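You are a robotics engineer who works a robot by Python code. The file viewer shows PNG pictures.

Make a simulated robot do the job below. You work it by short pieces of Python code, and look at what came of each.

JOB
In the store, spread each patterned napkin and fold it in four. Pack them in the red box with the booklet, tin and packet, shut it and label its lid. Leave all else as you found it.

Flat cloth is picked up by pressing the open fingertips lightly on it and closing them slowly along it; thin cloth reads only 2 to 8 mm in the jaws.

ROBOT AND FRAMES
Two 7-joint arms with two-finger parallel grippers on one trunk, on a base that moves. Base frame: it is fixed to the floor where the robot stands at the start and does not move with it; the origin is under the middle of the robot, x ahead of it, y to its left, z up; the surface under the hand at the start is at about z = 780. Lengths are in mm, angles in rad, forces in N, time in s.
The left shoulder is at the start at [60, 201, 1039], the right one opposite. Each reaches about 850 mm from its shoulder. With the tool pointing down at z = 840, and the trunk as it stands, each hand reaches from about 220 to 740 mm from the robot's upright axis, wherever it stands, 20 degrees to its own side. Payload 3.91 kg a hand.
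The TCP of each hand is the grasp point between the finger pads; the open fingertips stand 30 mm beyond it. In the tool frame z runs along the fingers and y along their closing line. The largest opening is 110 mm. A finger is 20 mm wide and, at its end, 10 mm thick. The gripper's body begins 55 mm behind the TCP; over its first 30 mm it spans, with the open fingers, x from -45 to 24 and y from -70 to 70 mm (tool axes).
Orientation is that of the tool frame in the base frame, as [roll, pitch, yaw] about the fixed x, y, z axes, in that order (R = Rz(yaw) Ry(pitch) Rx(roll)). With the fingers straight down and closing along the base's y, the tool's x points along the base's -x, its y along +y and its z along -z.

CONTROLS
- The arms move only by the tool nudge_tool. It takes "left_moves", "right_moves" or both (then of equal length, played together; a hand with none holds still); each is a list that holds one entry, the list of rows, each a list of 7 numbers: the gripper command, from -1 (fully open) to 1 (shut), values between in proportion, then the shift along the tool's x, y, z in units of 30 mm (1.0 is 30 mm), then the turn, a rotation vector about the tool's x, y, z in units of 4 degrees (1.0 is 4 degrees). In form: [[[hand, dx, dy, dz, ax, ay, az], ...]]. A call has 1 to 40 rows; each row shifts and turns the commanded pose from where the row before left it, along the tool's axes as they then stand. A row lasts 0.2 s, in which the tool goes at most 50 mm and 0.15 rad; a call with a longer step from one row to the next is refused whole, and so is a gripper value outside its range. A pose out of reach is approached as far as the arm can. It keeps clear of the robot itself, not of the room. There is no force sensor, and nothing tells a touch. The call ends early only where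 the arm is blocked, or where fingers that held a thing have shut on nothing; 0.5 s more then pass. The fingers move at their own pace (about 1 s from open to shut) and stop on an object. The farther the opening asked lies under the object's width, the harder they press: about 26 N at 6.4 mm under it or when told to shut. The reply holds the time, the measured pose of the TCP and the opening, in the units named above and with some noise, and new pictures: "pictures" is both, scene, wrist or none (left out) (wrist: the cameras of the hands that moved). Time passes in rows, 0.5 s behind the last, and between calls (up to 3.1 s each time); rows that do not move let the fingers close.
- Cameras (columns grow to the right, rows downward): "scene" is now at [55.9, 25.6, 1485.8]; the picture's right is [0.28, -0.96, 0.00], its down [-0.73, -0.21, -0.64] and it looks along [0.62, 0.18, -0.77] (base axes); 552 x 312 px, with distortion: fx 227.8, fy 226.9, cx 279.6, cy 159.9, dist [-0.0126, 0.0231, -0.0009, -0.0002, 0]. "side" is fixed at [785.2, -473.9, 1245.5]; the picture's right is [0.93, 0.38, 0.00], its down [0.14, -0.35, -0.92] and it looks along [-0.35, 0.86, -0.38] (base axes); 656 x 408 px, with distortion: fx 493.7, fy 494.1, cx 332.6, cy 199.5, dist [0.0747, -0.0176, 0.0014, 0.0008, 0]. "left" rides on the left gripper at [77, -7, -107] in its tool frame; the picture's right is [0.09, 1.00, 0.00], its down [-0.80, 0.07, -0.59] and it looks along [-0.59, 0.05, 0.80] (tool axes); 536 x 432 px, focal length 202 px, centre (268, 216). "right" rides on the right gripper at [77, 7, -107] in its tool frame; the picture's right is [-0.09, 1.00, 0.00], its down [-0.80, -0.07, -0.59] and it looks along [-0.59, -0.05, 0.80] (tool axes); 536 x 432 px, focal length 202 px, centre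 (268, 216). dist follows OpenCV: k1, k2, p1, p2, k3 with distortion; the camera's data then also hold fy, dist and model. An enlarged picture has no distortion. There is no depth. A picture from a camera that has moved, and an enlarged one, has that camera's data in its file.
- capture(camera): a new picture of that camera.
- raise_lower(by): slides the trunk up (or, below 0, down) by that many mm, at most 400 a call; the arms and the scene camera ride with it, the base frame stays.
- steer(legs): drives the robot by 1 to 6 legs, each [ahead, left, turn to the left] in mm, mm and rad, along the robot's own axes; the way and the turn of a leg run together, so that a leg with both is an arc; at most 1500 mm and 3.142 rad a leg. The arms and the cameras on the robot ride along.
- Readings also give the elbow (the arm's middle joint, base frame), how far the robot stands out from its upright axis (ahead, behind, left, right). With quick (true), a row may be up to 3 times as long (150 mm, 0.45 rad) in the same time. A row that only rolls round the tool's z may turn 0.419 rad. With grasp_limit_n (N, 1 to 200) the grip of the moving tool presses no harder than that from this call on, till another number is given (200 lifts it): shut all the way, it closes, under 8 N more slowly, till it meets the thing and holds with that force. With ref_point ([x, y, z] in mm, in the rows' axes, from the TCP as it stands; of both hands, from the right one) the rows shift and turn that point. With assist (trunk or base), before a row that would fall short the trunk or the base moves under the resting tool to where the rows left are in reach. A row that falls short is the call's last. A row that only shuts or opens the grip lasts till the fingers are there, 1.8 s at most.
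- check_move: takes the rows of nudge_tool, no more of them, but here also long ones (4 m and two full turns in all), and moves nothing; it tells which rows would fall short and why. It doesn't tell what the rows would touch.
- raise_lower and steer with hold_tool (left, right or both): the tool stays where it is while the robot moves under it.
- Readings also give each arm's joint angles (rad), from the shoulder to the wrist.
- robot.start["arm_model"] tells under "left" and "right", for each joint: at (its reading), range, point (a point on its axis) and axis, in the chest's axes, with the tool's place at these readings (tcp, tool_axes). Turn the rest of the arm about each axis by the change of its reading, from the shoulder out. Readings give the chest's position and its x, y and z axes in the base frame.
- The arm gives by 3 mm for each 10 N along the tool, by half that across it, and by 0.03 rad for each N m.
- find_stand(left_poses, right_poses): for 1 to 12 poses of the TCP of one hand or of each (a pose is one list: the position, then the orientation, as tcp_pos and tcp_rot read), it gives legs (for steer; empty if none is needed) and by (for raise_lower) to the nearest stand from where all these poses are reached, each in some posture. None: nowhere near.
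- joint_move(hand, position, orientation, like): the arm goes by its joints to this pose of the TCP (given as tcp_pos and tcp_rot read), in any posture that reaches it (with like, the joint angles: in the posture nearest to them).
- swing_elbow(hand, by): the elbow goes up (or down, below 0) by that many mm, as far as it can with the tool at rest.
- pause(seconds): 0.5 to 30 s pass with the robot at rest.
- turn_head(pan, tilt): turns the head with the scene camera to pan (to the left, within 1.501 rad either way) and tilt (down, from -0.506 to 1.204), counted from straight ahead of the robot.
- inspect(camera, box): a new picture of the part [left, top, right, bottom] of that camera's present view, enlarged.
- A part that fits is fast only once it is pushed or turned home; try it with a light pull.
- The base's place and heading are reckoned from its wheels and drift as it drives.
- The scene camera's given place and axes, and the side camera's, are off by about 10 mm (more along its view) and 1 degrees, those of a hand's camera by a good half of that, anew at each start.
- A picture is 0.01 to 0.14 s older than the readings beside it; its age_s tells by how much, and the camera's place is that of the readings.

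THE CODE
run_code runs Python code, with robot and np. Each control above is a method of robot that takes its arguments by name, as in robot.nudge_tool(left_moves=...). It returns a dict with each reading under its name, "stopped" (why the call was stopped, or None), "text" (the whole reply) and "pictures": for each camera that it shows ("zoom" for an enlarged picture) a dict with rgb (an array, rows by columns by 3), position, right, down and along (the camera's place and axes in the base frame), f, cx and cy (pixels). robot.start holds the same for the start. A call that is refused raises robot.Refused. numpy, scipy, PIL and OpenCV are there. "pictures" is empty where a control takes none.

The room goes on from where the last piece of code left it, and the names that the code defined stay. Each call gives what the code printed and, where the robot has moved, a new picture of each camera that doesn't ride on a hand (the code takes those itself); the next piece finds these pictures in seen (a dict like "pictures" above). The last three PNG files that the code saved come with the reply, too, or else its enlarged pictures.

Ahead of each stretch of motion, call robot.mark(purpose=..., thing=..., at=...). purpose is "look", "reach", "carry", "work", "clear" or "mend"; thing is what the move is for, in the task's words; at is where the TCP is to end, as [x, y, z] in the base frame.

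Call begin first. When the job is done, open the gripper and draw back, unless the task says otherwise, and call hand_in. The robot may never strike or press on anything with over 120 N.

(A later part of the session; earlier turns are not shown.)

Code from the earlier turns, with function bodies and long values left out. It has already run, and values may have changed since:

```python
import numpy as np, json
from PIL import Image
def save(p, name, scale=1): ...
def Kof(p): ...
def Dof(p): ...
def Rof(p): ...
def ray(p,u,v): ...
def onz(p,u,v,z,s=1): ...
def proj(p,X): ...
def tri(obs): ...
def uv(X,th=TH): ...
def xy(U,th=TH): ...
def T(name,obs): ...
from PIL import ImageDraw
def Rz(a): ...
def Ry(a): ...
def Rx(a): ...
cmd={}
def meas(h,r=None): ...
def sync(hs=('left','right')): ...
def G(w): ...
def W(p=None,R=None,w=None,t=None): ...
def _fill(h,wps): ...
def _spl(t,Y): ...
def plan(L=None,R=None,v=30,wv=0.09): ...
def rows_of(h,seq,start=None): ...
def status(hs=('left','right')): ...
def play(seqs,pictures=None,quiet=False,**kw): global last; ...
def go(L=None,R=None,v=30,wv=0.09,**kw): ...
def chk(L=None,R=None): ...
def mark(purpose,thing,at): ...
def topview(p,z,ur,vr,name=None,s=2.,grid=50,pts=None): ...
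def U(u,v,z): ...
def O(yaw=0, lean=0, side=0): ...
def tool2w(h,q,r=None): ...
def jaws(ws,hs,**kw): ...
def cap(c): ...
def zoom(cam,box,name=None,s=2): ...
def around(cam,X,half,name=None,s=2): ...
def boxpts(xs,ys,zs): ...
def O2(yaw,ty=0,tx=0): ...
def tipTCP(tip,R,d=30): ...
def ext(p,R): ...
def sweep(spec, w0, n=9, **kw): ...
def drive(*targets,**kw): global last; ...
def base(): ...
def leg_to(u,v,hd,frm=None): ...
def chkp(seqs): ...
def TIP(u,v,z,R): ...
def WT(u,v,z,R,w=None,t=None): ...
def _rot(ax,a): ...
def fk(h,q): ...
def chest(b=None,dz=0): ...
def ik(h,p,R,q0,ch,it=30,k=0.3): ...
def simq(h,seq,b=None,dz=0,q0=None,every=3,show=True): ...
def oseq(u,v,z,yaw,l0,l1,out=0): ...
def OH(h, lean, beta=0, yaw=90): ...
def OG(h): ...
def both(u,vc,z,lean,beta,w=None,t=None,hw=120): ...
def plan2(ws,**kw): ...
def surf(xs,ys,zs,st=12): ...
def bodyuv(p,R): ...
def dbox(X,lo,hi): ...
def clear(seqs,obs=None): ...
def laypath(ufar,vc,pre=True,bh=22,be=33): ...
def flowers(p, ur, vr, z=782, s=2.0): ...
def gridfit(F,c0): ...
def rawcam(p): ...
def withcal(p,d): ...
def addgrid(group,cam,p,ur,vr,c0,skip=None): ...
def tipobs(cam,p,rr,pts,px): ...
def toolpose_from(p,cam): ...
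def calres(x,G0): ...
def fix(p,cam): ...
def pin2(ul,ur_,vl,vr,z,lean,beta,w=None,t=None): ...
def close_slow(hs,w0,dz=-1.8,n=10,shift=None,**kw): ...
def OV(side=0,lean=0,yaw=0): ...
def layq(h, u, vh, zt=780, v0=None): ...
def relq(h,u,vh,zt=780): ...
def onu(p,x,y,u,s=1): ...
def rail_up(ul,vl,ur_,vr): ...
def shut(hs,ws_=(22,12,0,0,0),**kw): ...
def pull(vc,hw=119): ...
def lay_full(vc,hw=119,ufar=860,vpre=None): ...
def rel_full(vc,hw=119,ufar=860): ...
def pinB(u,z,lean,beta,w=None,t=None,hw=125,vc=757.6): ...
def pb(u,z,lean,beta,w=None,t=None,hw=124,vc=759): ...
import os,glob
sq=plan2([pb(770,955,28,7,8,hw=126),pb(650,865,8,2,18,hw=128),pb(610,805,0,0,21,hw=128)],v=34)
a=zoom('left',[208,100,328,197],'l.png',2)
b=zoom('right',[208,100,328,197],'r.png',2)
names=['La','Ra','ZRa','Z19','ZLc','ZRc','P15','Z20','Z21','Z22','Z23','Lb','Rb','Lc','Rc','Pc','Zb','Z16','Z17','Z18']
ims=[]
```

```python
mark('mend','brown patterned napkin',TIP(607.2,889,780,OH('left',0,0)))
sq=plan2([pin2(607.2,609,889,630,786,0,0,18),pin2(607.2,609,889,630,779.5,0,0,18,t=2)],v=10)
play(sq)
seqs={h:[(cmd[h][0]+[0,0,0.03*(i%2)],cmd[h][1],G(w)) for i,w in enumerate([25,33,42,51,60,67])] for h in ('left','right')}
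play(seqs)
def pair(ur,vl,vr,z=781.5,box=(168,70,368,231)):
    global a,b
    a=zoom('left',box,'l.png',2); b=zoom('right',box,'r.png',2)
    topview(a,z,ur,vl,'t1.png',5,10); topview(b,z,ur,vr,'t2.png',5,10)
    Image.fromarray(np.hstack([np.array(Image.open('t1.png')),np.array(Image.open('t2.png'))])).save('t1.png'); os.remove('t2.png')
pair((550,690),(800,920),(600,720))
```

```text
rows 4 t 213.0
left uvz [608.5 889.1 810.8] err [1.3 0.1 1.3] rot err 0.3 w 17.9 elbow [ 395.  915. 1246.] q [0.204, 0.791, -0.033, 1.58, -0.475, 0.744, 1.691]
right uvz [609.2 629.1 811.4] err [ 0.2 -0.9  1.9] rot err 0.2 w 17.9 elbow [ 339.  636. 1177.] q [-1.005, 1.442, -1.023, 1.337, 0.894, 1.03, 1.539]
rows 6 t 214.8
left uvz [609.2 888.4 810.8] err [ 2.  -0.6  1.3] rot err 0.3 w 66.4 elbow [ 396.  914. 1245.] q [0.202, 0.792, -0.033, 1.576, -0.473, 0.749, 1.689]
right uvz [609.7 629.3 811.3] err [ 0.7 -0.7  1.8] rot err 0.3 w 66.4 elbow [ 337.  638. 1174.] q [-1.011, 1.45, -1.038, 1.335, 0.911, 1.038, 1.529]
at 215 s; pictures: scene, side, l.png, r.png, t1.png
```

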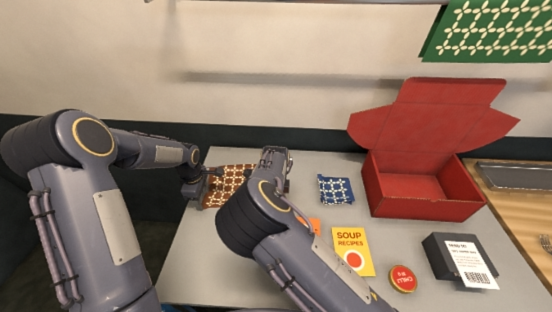

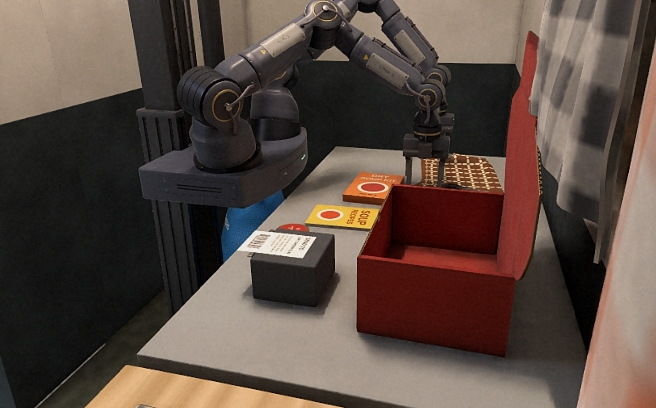

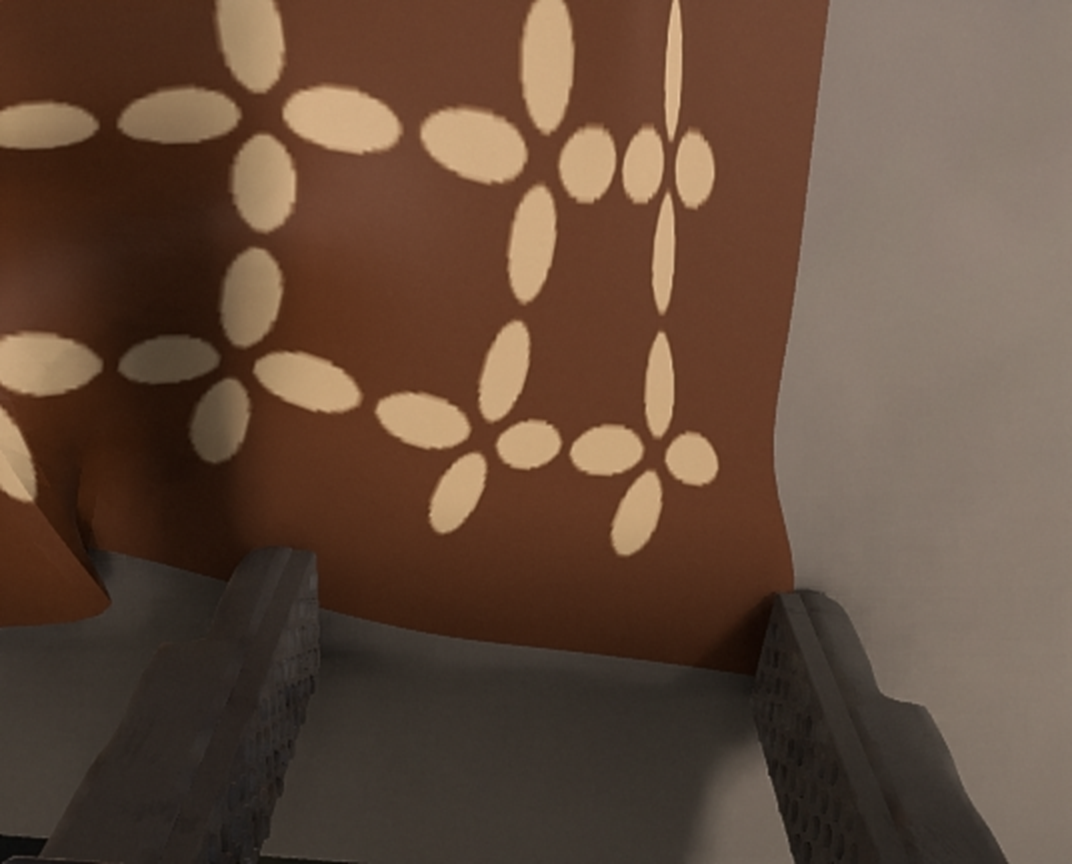

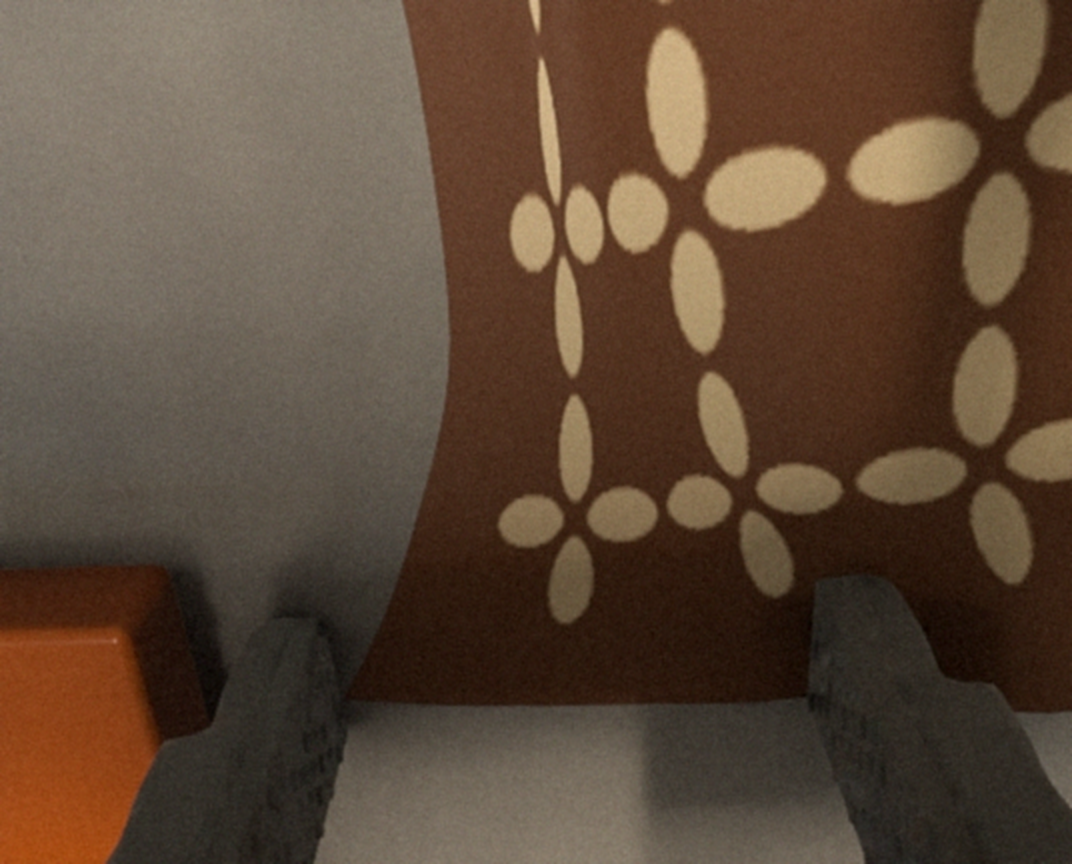

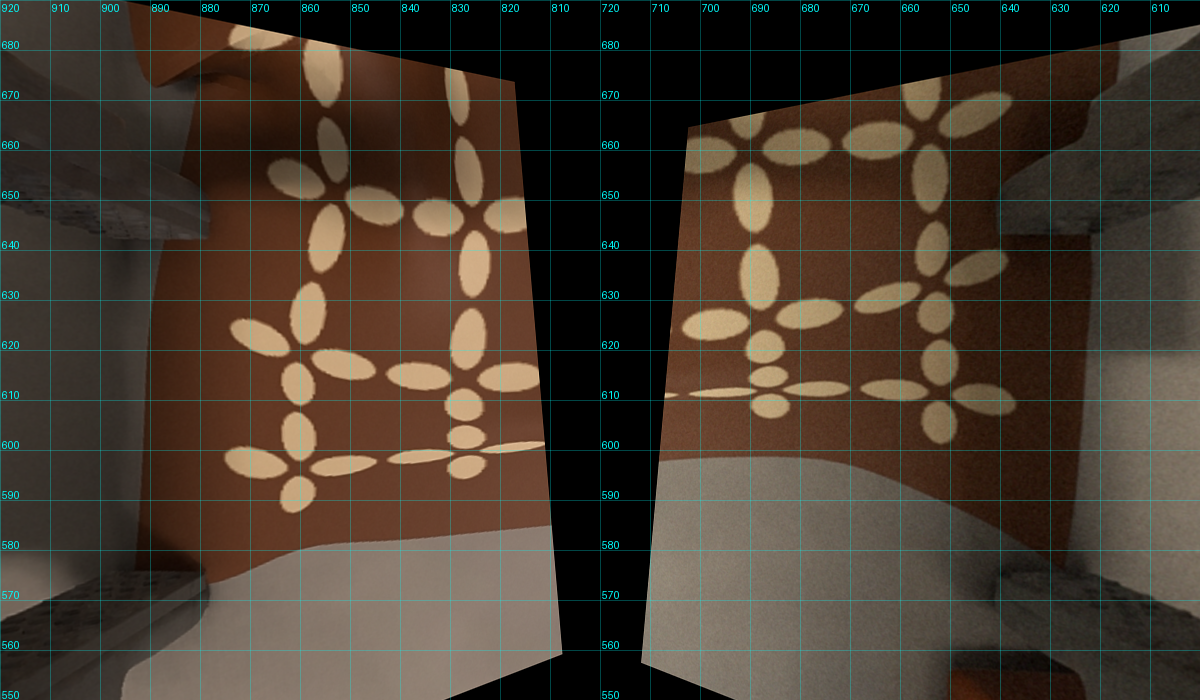

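```python
zs=around('scene',U(680,790,785),50,'z1.png',2)
z3=around('side',U(680,720,790),70,'z3.png',2)
save(cap('left'),'l.png',2)
```

```text
at 215 s; pictures: z1.png, z3.png, l.png
```

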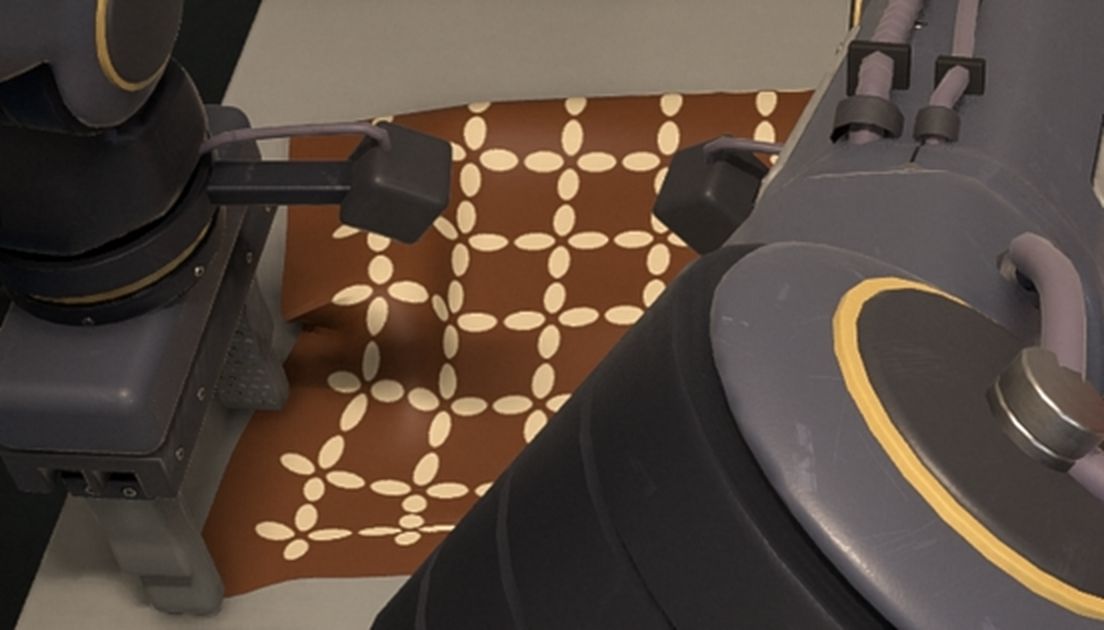

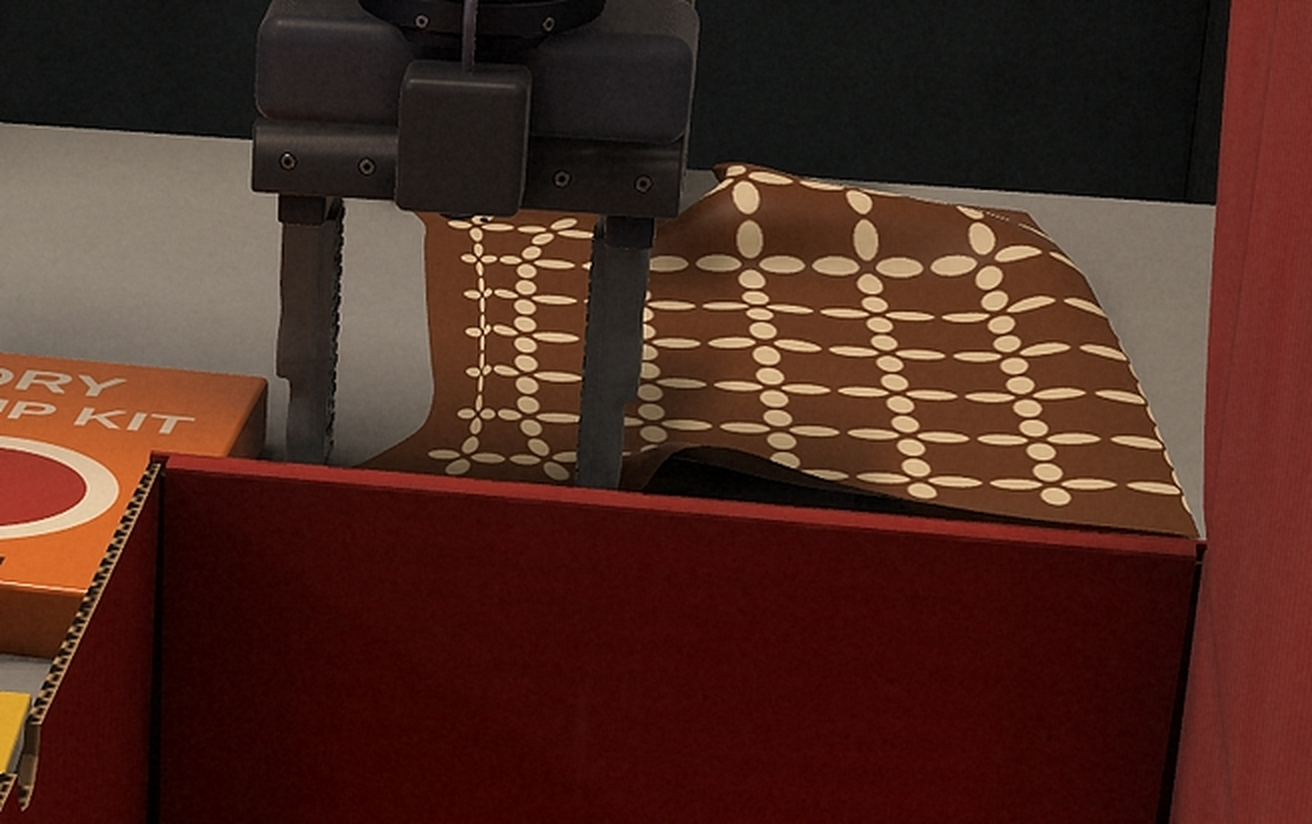

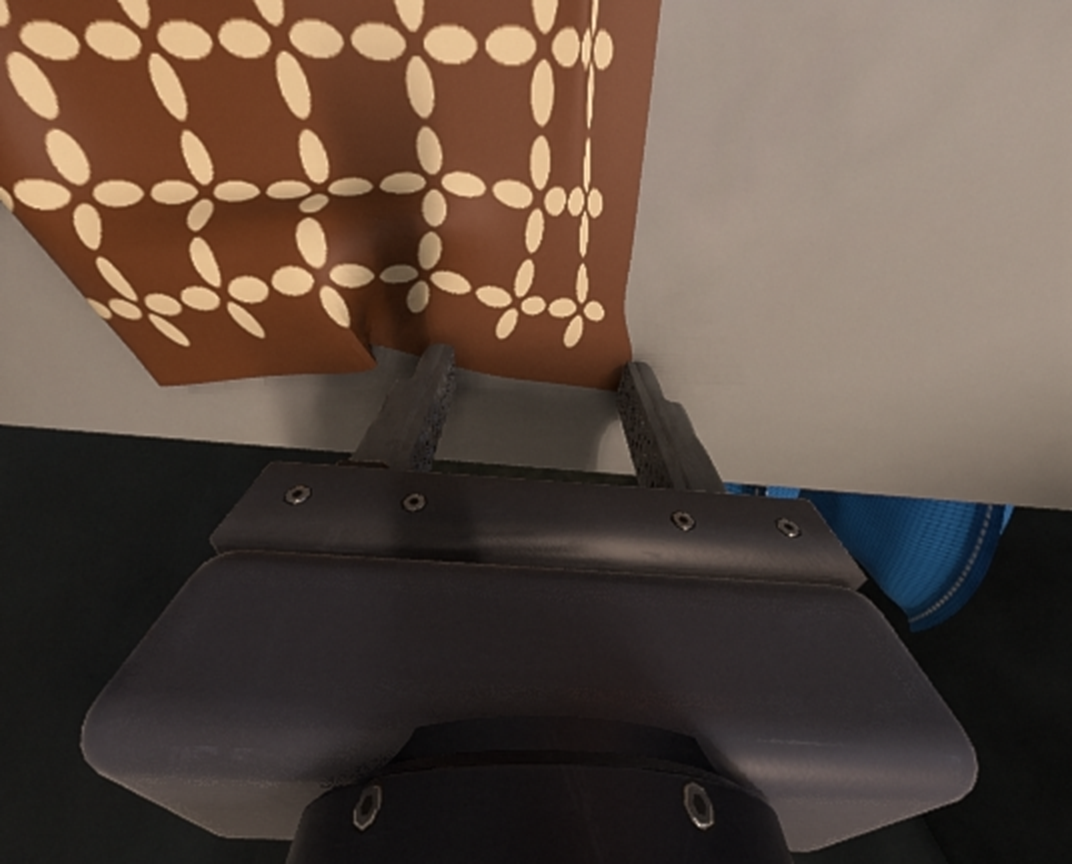

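```python
mark('mend','brown patterned napkin',TIP(750,887,840,OH('left',0,0)))
sq=plan2([pin2(610,611,889,630,800,0,0,67,t=1.5),pin2(660,660,890,628,845,0,0,72),pin2(748,752,888,630,840,0,0,76)],v=28)
clear(sq)
if 'every row' in chkp(sq): play(sq)
a=cap('left'); b=cap('right'); save(a,'l.png',2); save(b,'r.png',2)
topview(a,782,(560,860),(740,930),'t1.png',3,20); topview(b,782,(560,860),(590,780),'t2.png',3,20)
Image.fromarray(np.hstack([np.array(Image.open('t1.png')),np.array(Image.open('t2.png'))])).save('t1.png'); os.remove('t2.png')
```

```text
left clearance {}
  right clearance {}
8 rows: every row is in reach
rows 8 t 218.0
left uvz [749.5 887.8 869.4] err [ 1.5 -0.2 -0.6] rot err 0.3 w 75.6 elbow [ 451.  885. 1180.] q [0.148, 1.056, 0.028, 0.829, -0.4, 1.227, 1.573]
right uvz [751.5 629.8 869.2] err [-0.5 -0.2 -0.8] rot err 0.1 w 77.0 elbow [ 448.  548. 1099.] q [-0.543, 1.569, -1.086, 0.353, 0.77, 1.496, 1.833]
at 218 s; pictures: scene, side, l.png, r.png, t1.png
```

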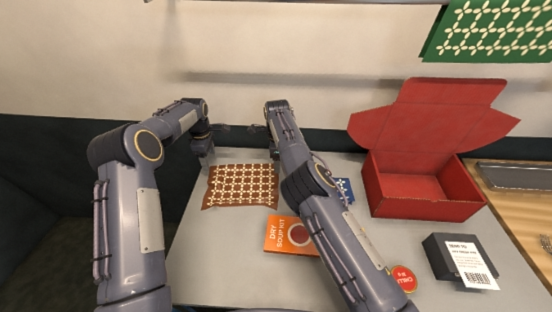

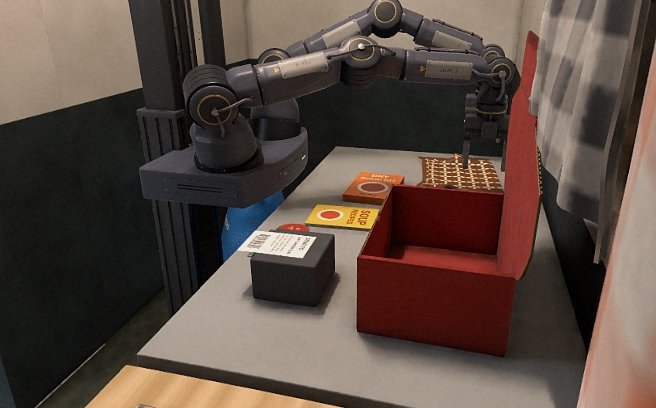

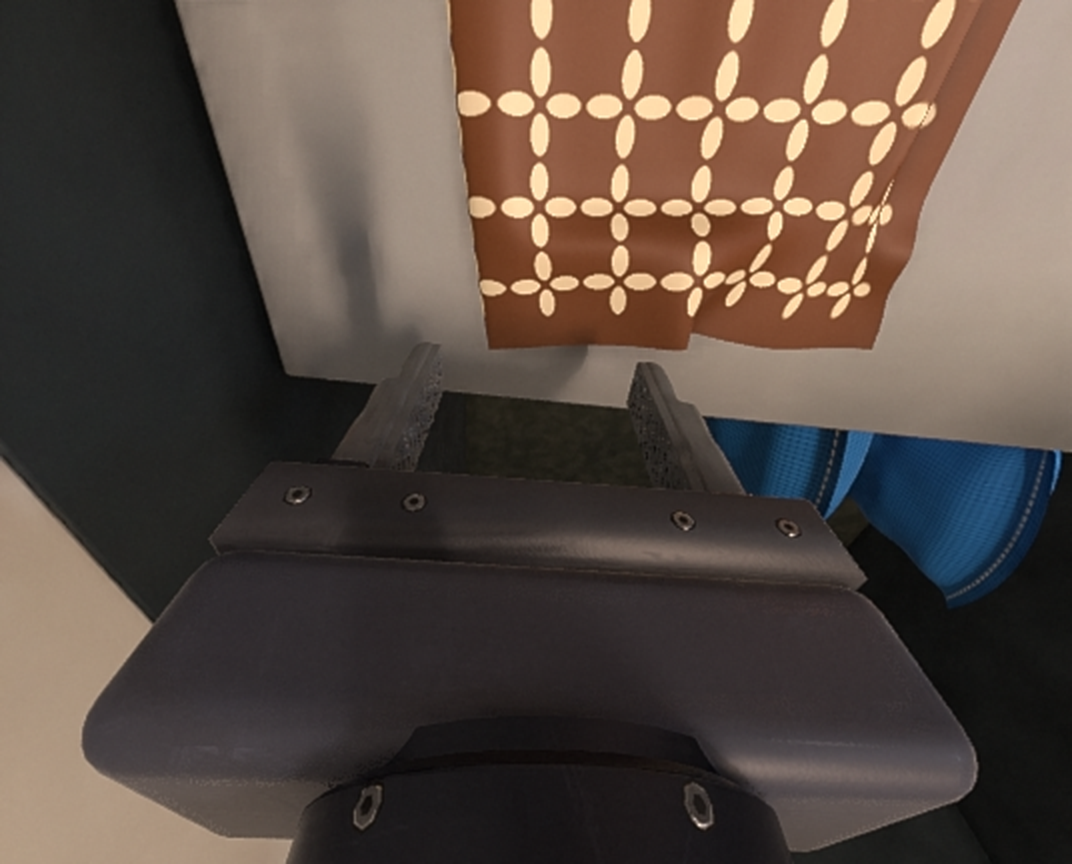

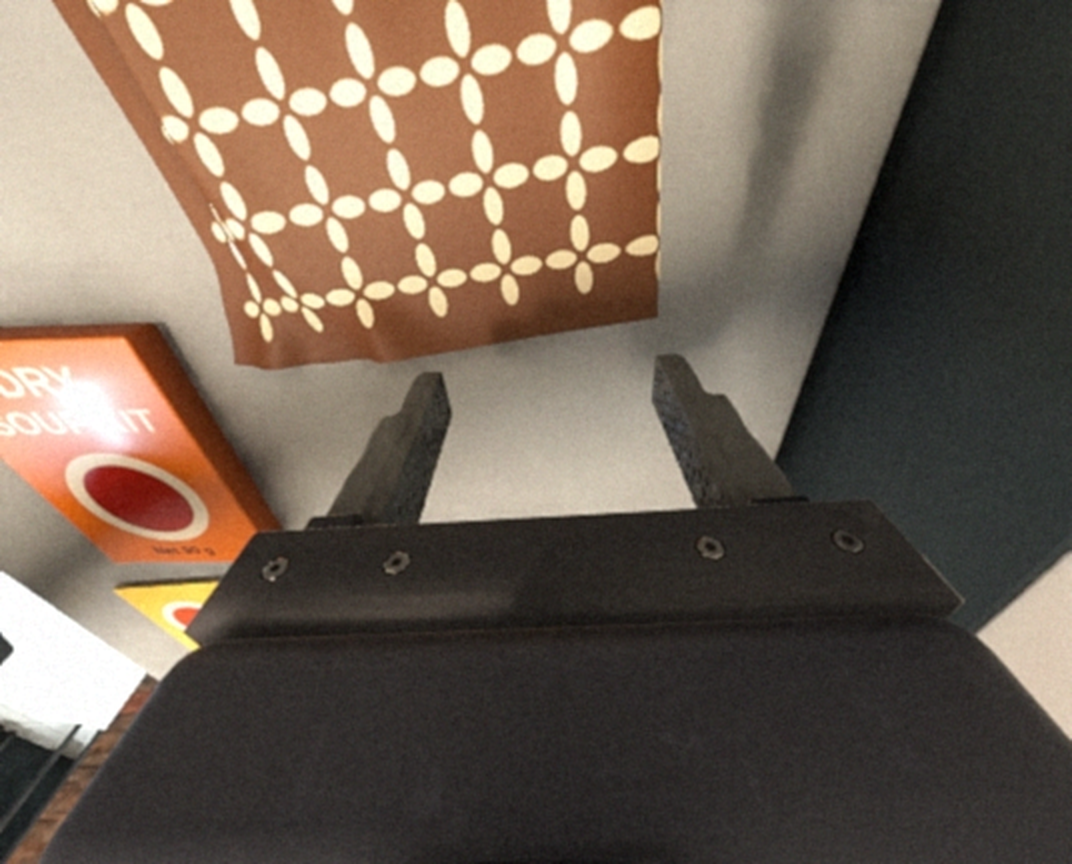

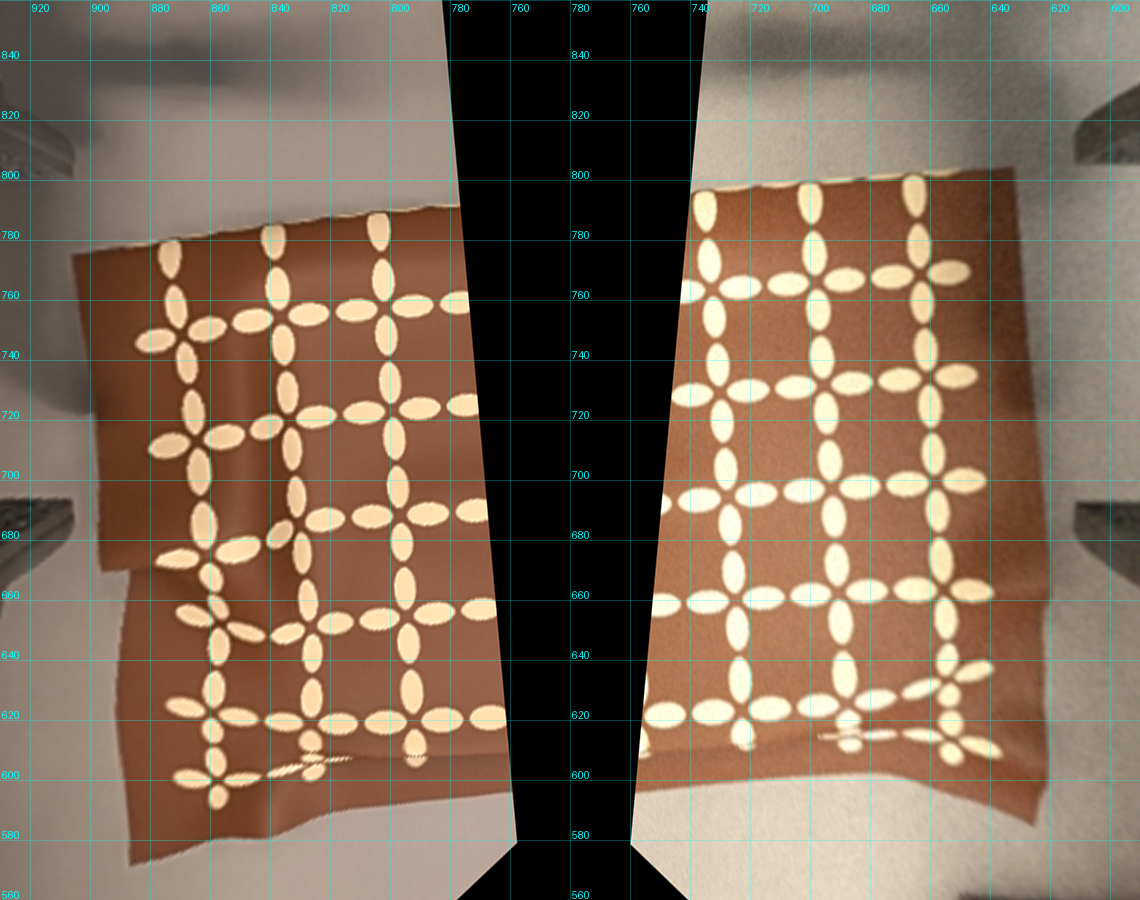

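```python
zs=around('scene',U(690,765,785),50,'z1.png',2)
z3=around('side',U(690,740,790),65,'z3.png',2)
topview(zs,782,(560,860),(590,930),'t1.png',3,20)
for ur_ in (765,772,780,790):
    sq=plan2([pin2(742,ur_,893,640,781,0,0,76)]); chkp(sq)
```

```text
3 rows: right hand would fall short: row 3 (row 3: joint 4 at its end (1 is at the shoulder); short by 9.0 mm and 0.0 rad; no clear posture reaches the last pose from here; it does with the base 100.0 mm ahead and 0.0 to the left; it does with the tool turned by [0.401, -0.332, 0.0] rad about the base axes; with assist the robot looks for a place from which the rows are in reach)
3 rows: right hand would fall short: row 2, 3 (row 2: joint 4 at its end (1 is at the shoulder); short by 11.0 mm and 0.0 rad; no clear posture reaches the last pose from here; it does with the base 100.0 mm ahead and 0.0 to the left; it does with the tool turned by [0.401, -0.332, 0.0] rad about the base axes; with assist the robot looks for a place from which the rows are in reach)
3 rows: right hand would fall short: row 2, 3 (row 2: joint 4 at its end (1 is at the shoulder); short by 22.0 mm and 0.0 rad; no clear posture reaches the last pose from here; it does with the base 100.0 mm ahead and 0.0 to the left; it does with the tool turned by [0.401, -0.332, 0.0] rad about the base axes; with assist the robot looks for a place from which the rows are in reach)
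3 rows: right hand would fall short: row 2, 3 (row 2: joint 4 at its end (1 is at the shoulder); short by 31.0 mm and 0.0 rad; no clear posture reaches the last pose from here; it does with the base 100.0 mm ahead and 0.0 to the left; it does with the tool turned by [0.401, -0.332, 0.0] rad about the base axes; with assist the robot looks for a place from which the rows are in reach)
at 218 s; pictures: scene, side, z1.png, z3.png, t1.png
```

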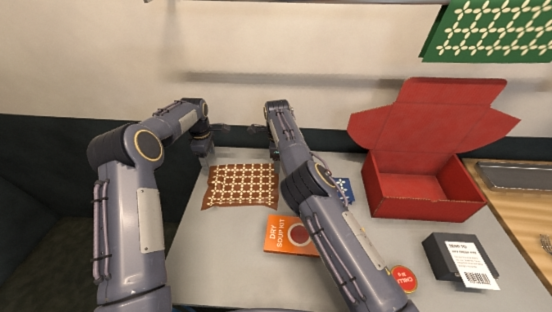

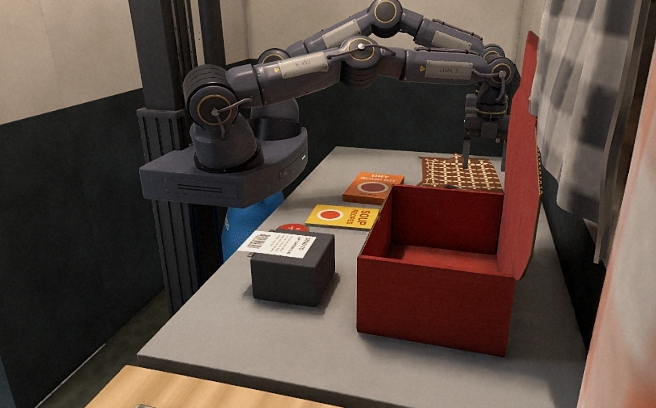

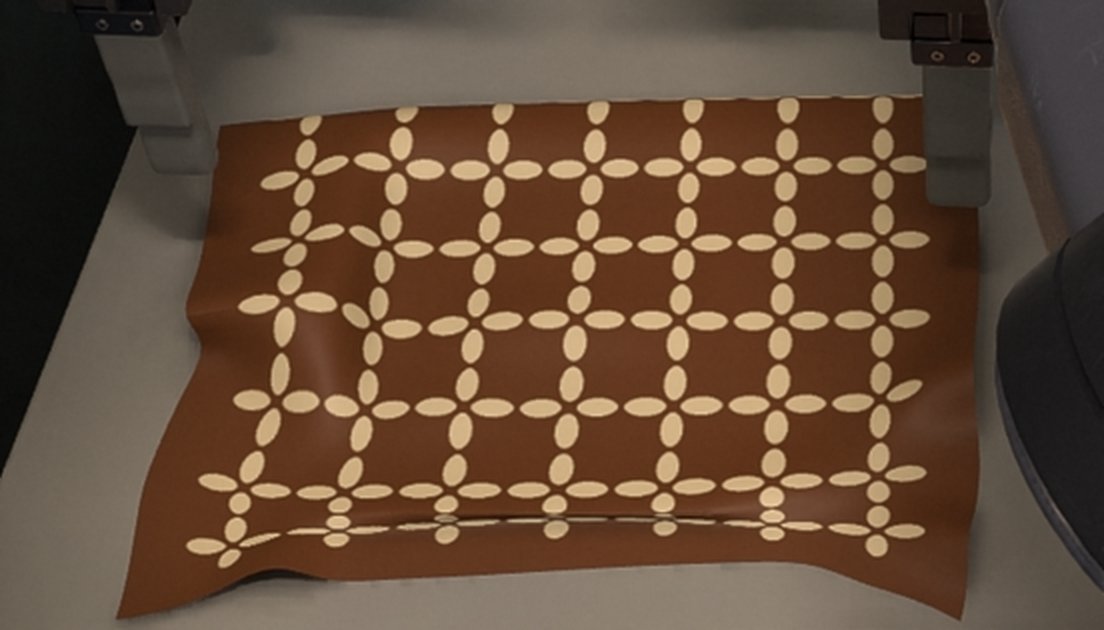

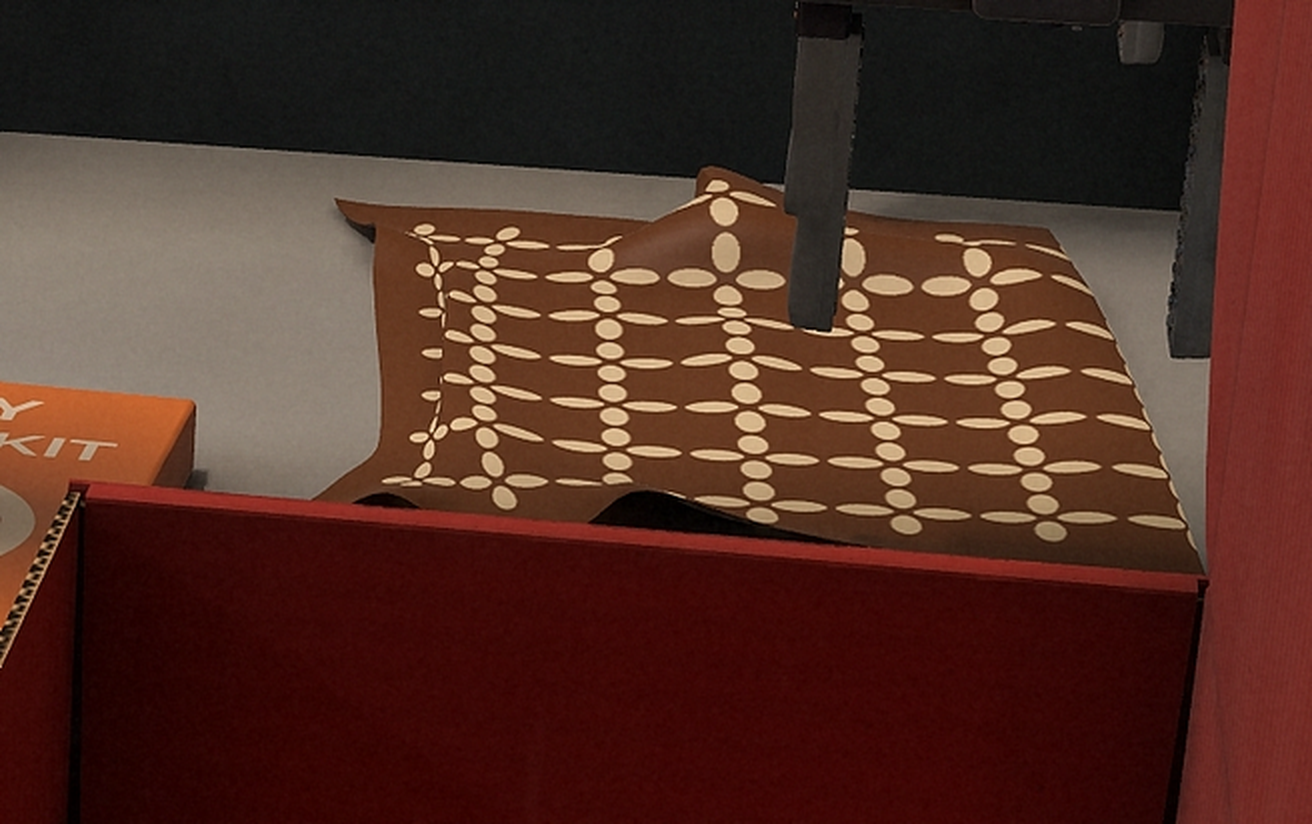

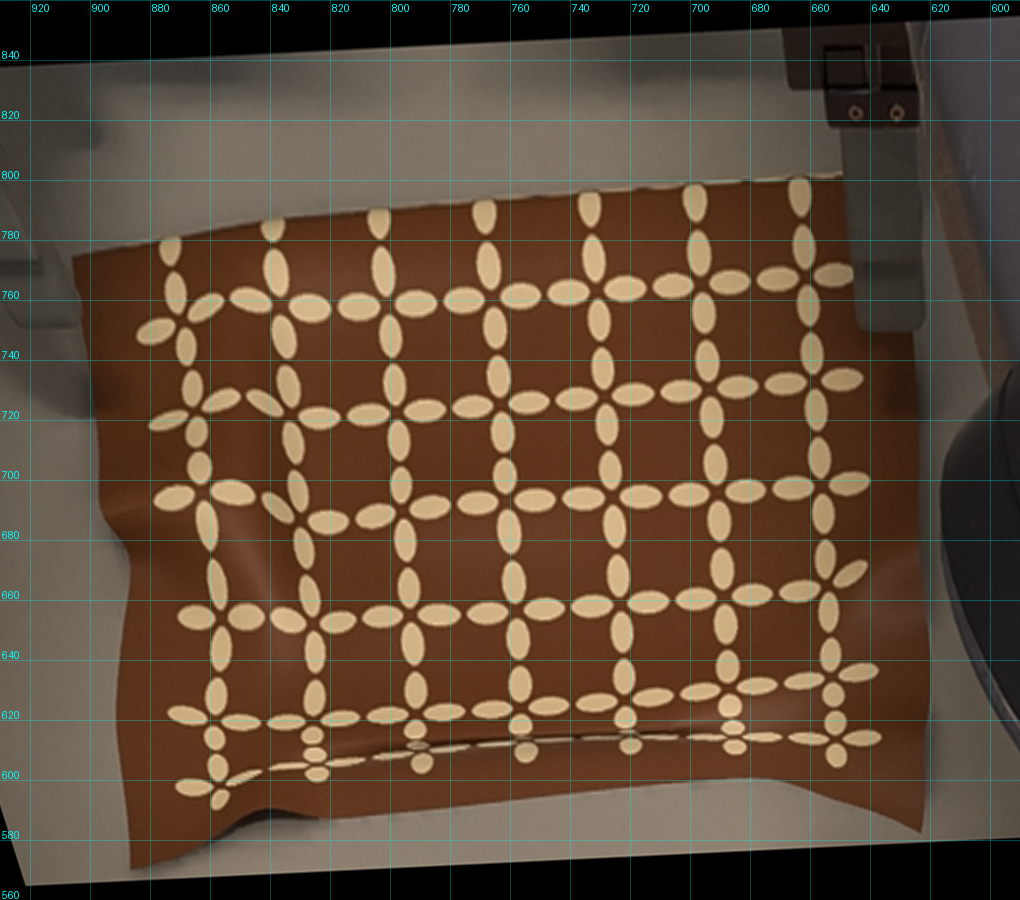

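```python
mark('mend','brown patterned napkin',TIP(741,892,800,OH('left',0,0)))
last=robot.steer(legs=[[40,0,0]],hold_tool='both'); sync(); print(last['stopped'],base(),last['time_s'])
def far2(z,w,t=None,ul=741,ur_=771.5,vl=892,vr=639):
    return {'left':WT(ul-1.3,vl,z,OH('left',0,0,97),w,t),'right':WT(ur_,vr,z,OH('right',0,0,85),w,t)}
sq=plan2([far2(803,76)],v=18)
if 'every row' in chkp(sq): play(sq)
pair((680,830),(820,930),(600,710),z=783,box=(148,60,388,253))
```

```text
None [136.4 585.8  -0.2] 219.6
3 rows: every row is in reach
rows 3 t 220.8
left uvz [740.  891.9 833.1] err [ 0.3 -0.1  0.1] rot err 0.1 w 75.6 elbow [ 472.  896. 1205.] q [0.168, 0.958, -0.024, 1.138, -0.386, 1.012, 1.716]
right uvz [772.  639.4 832.9] err [ 0.5  0.4 -0.1] rot err 0.2 w 77.0 elbow [ 470.  574. 1102.] q [-0.635, 1.588, -1.084, 0.552, 0.801, 1.368, 1.693]
at 221 s; pictures: scene, side, l.png, r.png, t1.png
```

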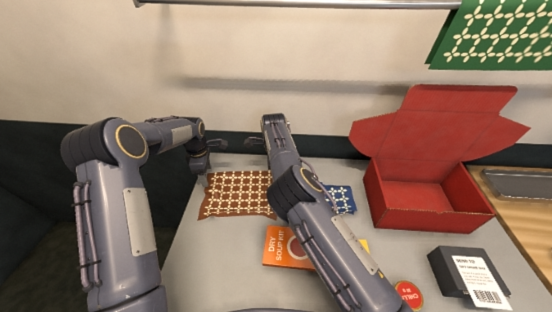

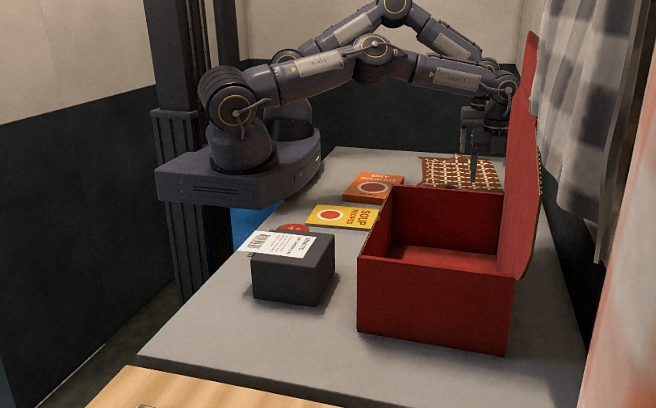

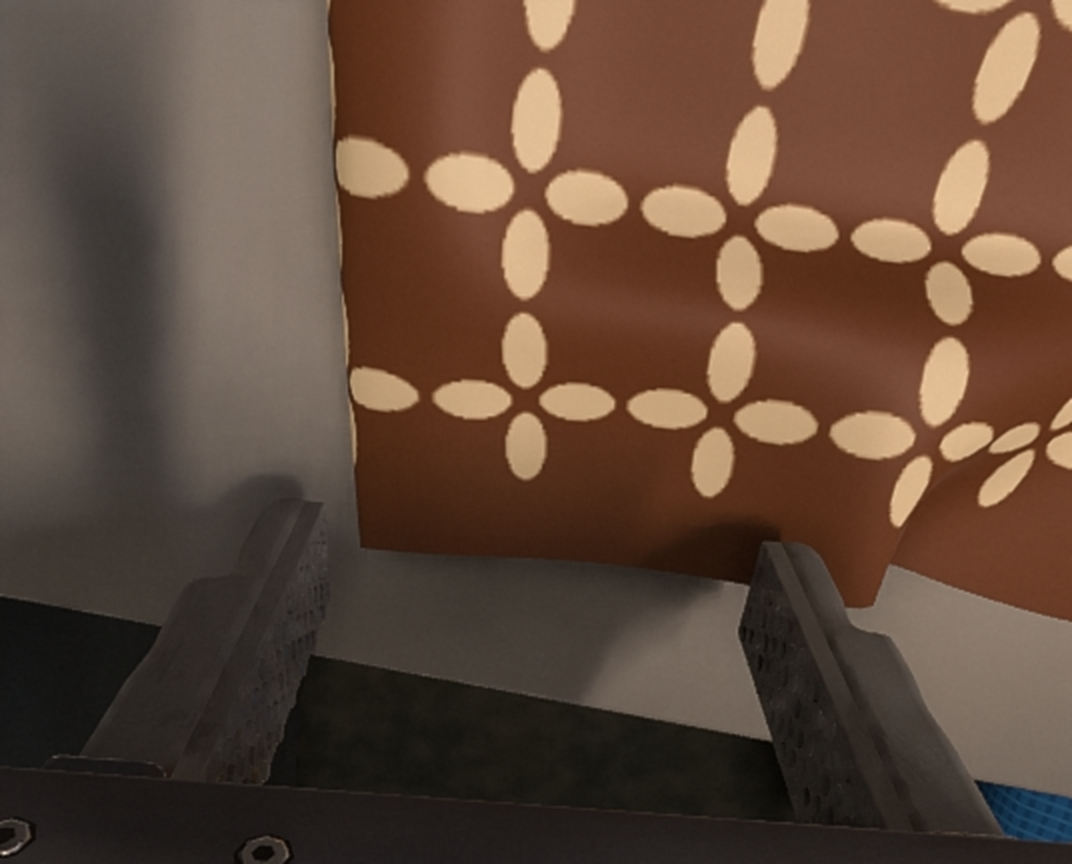

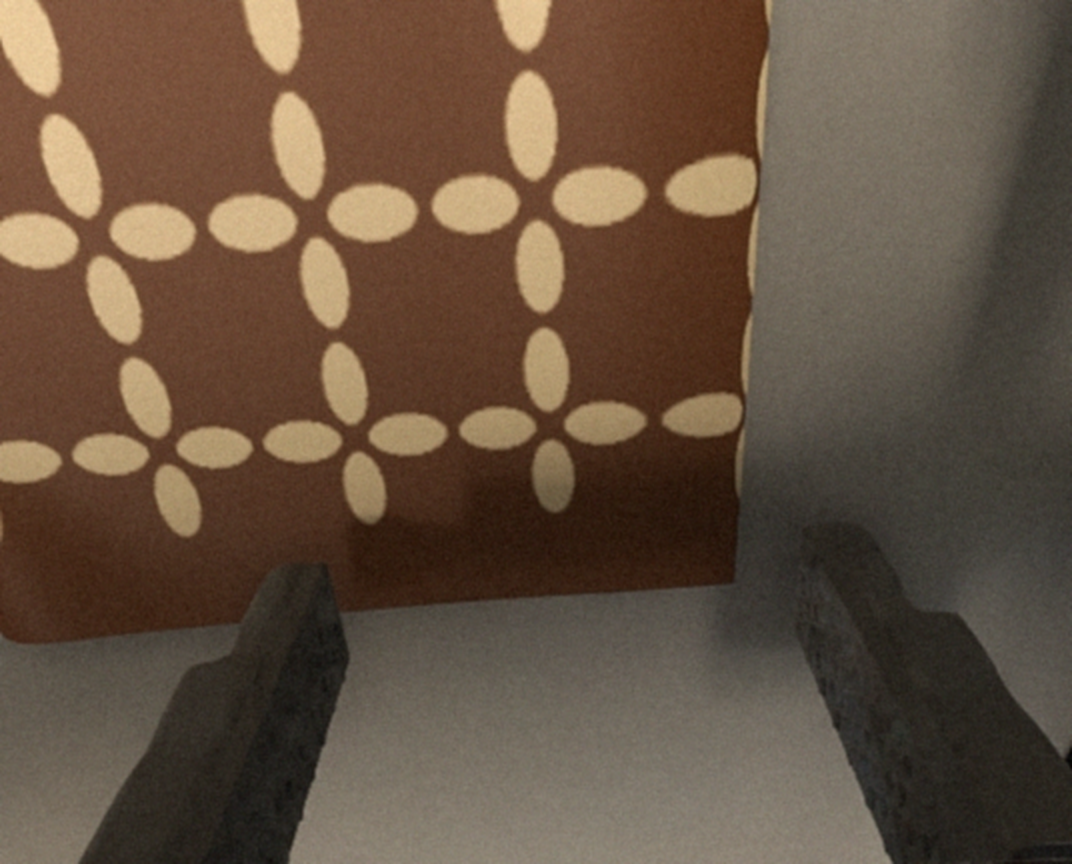

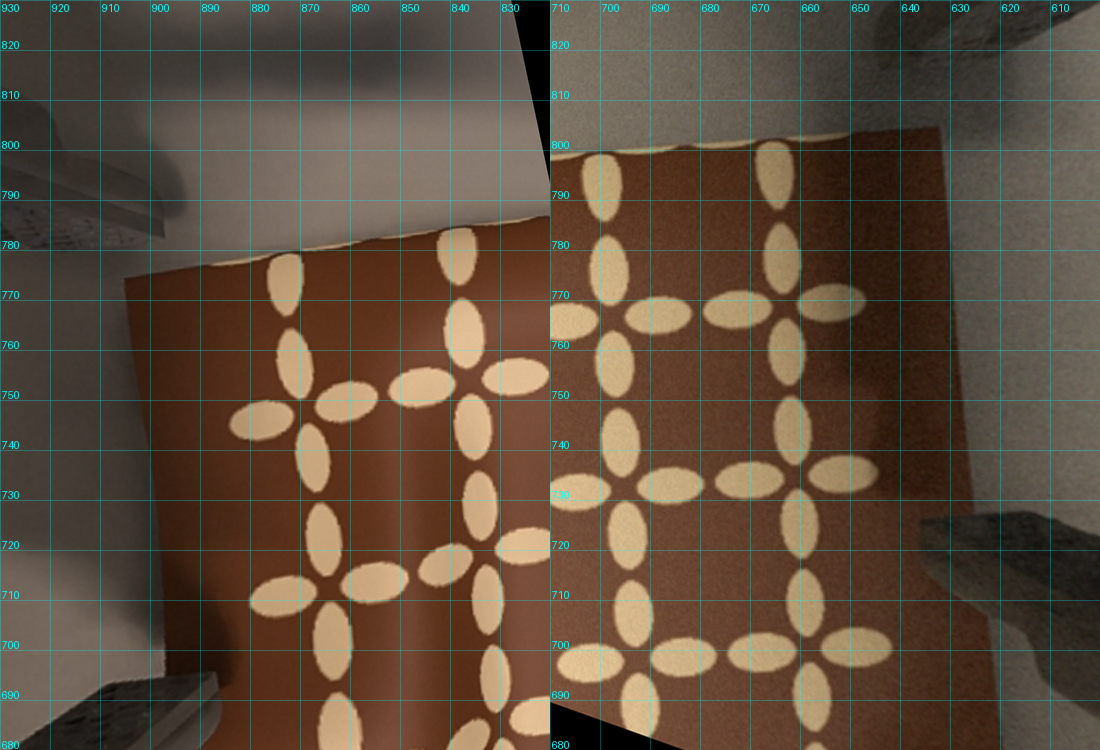

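```python
mark('mend','brown patterned napkin',TIP(741,893,780,OH('left',0,0)))
kw_=dict(ul=742.3,ur_=770.6,vl=893.5,vr=637)
sq=plan2([far2(786,76,**kw_),far2(779.8,76,t=2,**kw_)],v=12)
for h in sq:
    p,R,g=sq[h][-1]
    sq[h]+=[(p+[0,0,0.03*(i%2)],R,G(w)) for i,w in enumerate([71,66,61,56,52])]
play(sq)
a=zoom('left',(148,60,388,253),'l.png',2); b=zoom('right',(148,60,388,253),'r.png',2)
z3=around('side',U(720,700,790),65,'z3.png',2)
```

```text
rows 9 t 229.1
left uvz [741.3 893.5 810.6] err [0.3 0.  0.8] rot err 0.4 w 51.0 elbow [ 481.  897. 1191.] q [0.182, 1.007, -0.031, 1.117, -0.384, 0.986, 1.709]
right uvz [770.9 636.8 811.3] err [ 0.3 -0.2  1.5] rot err 0.3 w 51.0 elbow [ 473.  574. 1092.] q [-0.621, 1.616, -1.07, 0.557, 0.801, 1.333, 1.686]
at 229 s; pictures: scene, side, l.png, r.png, z3.png
```

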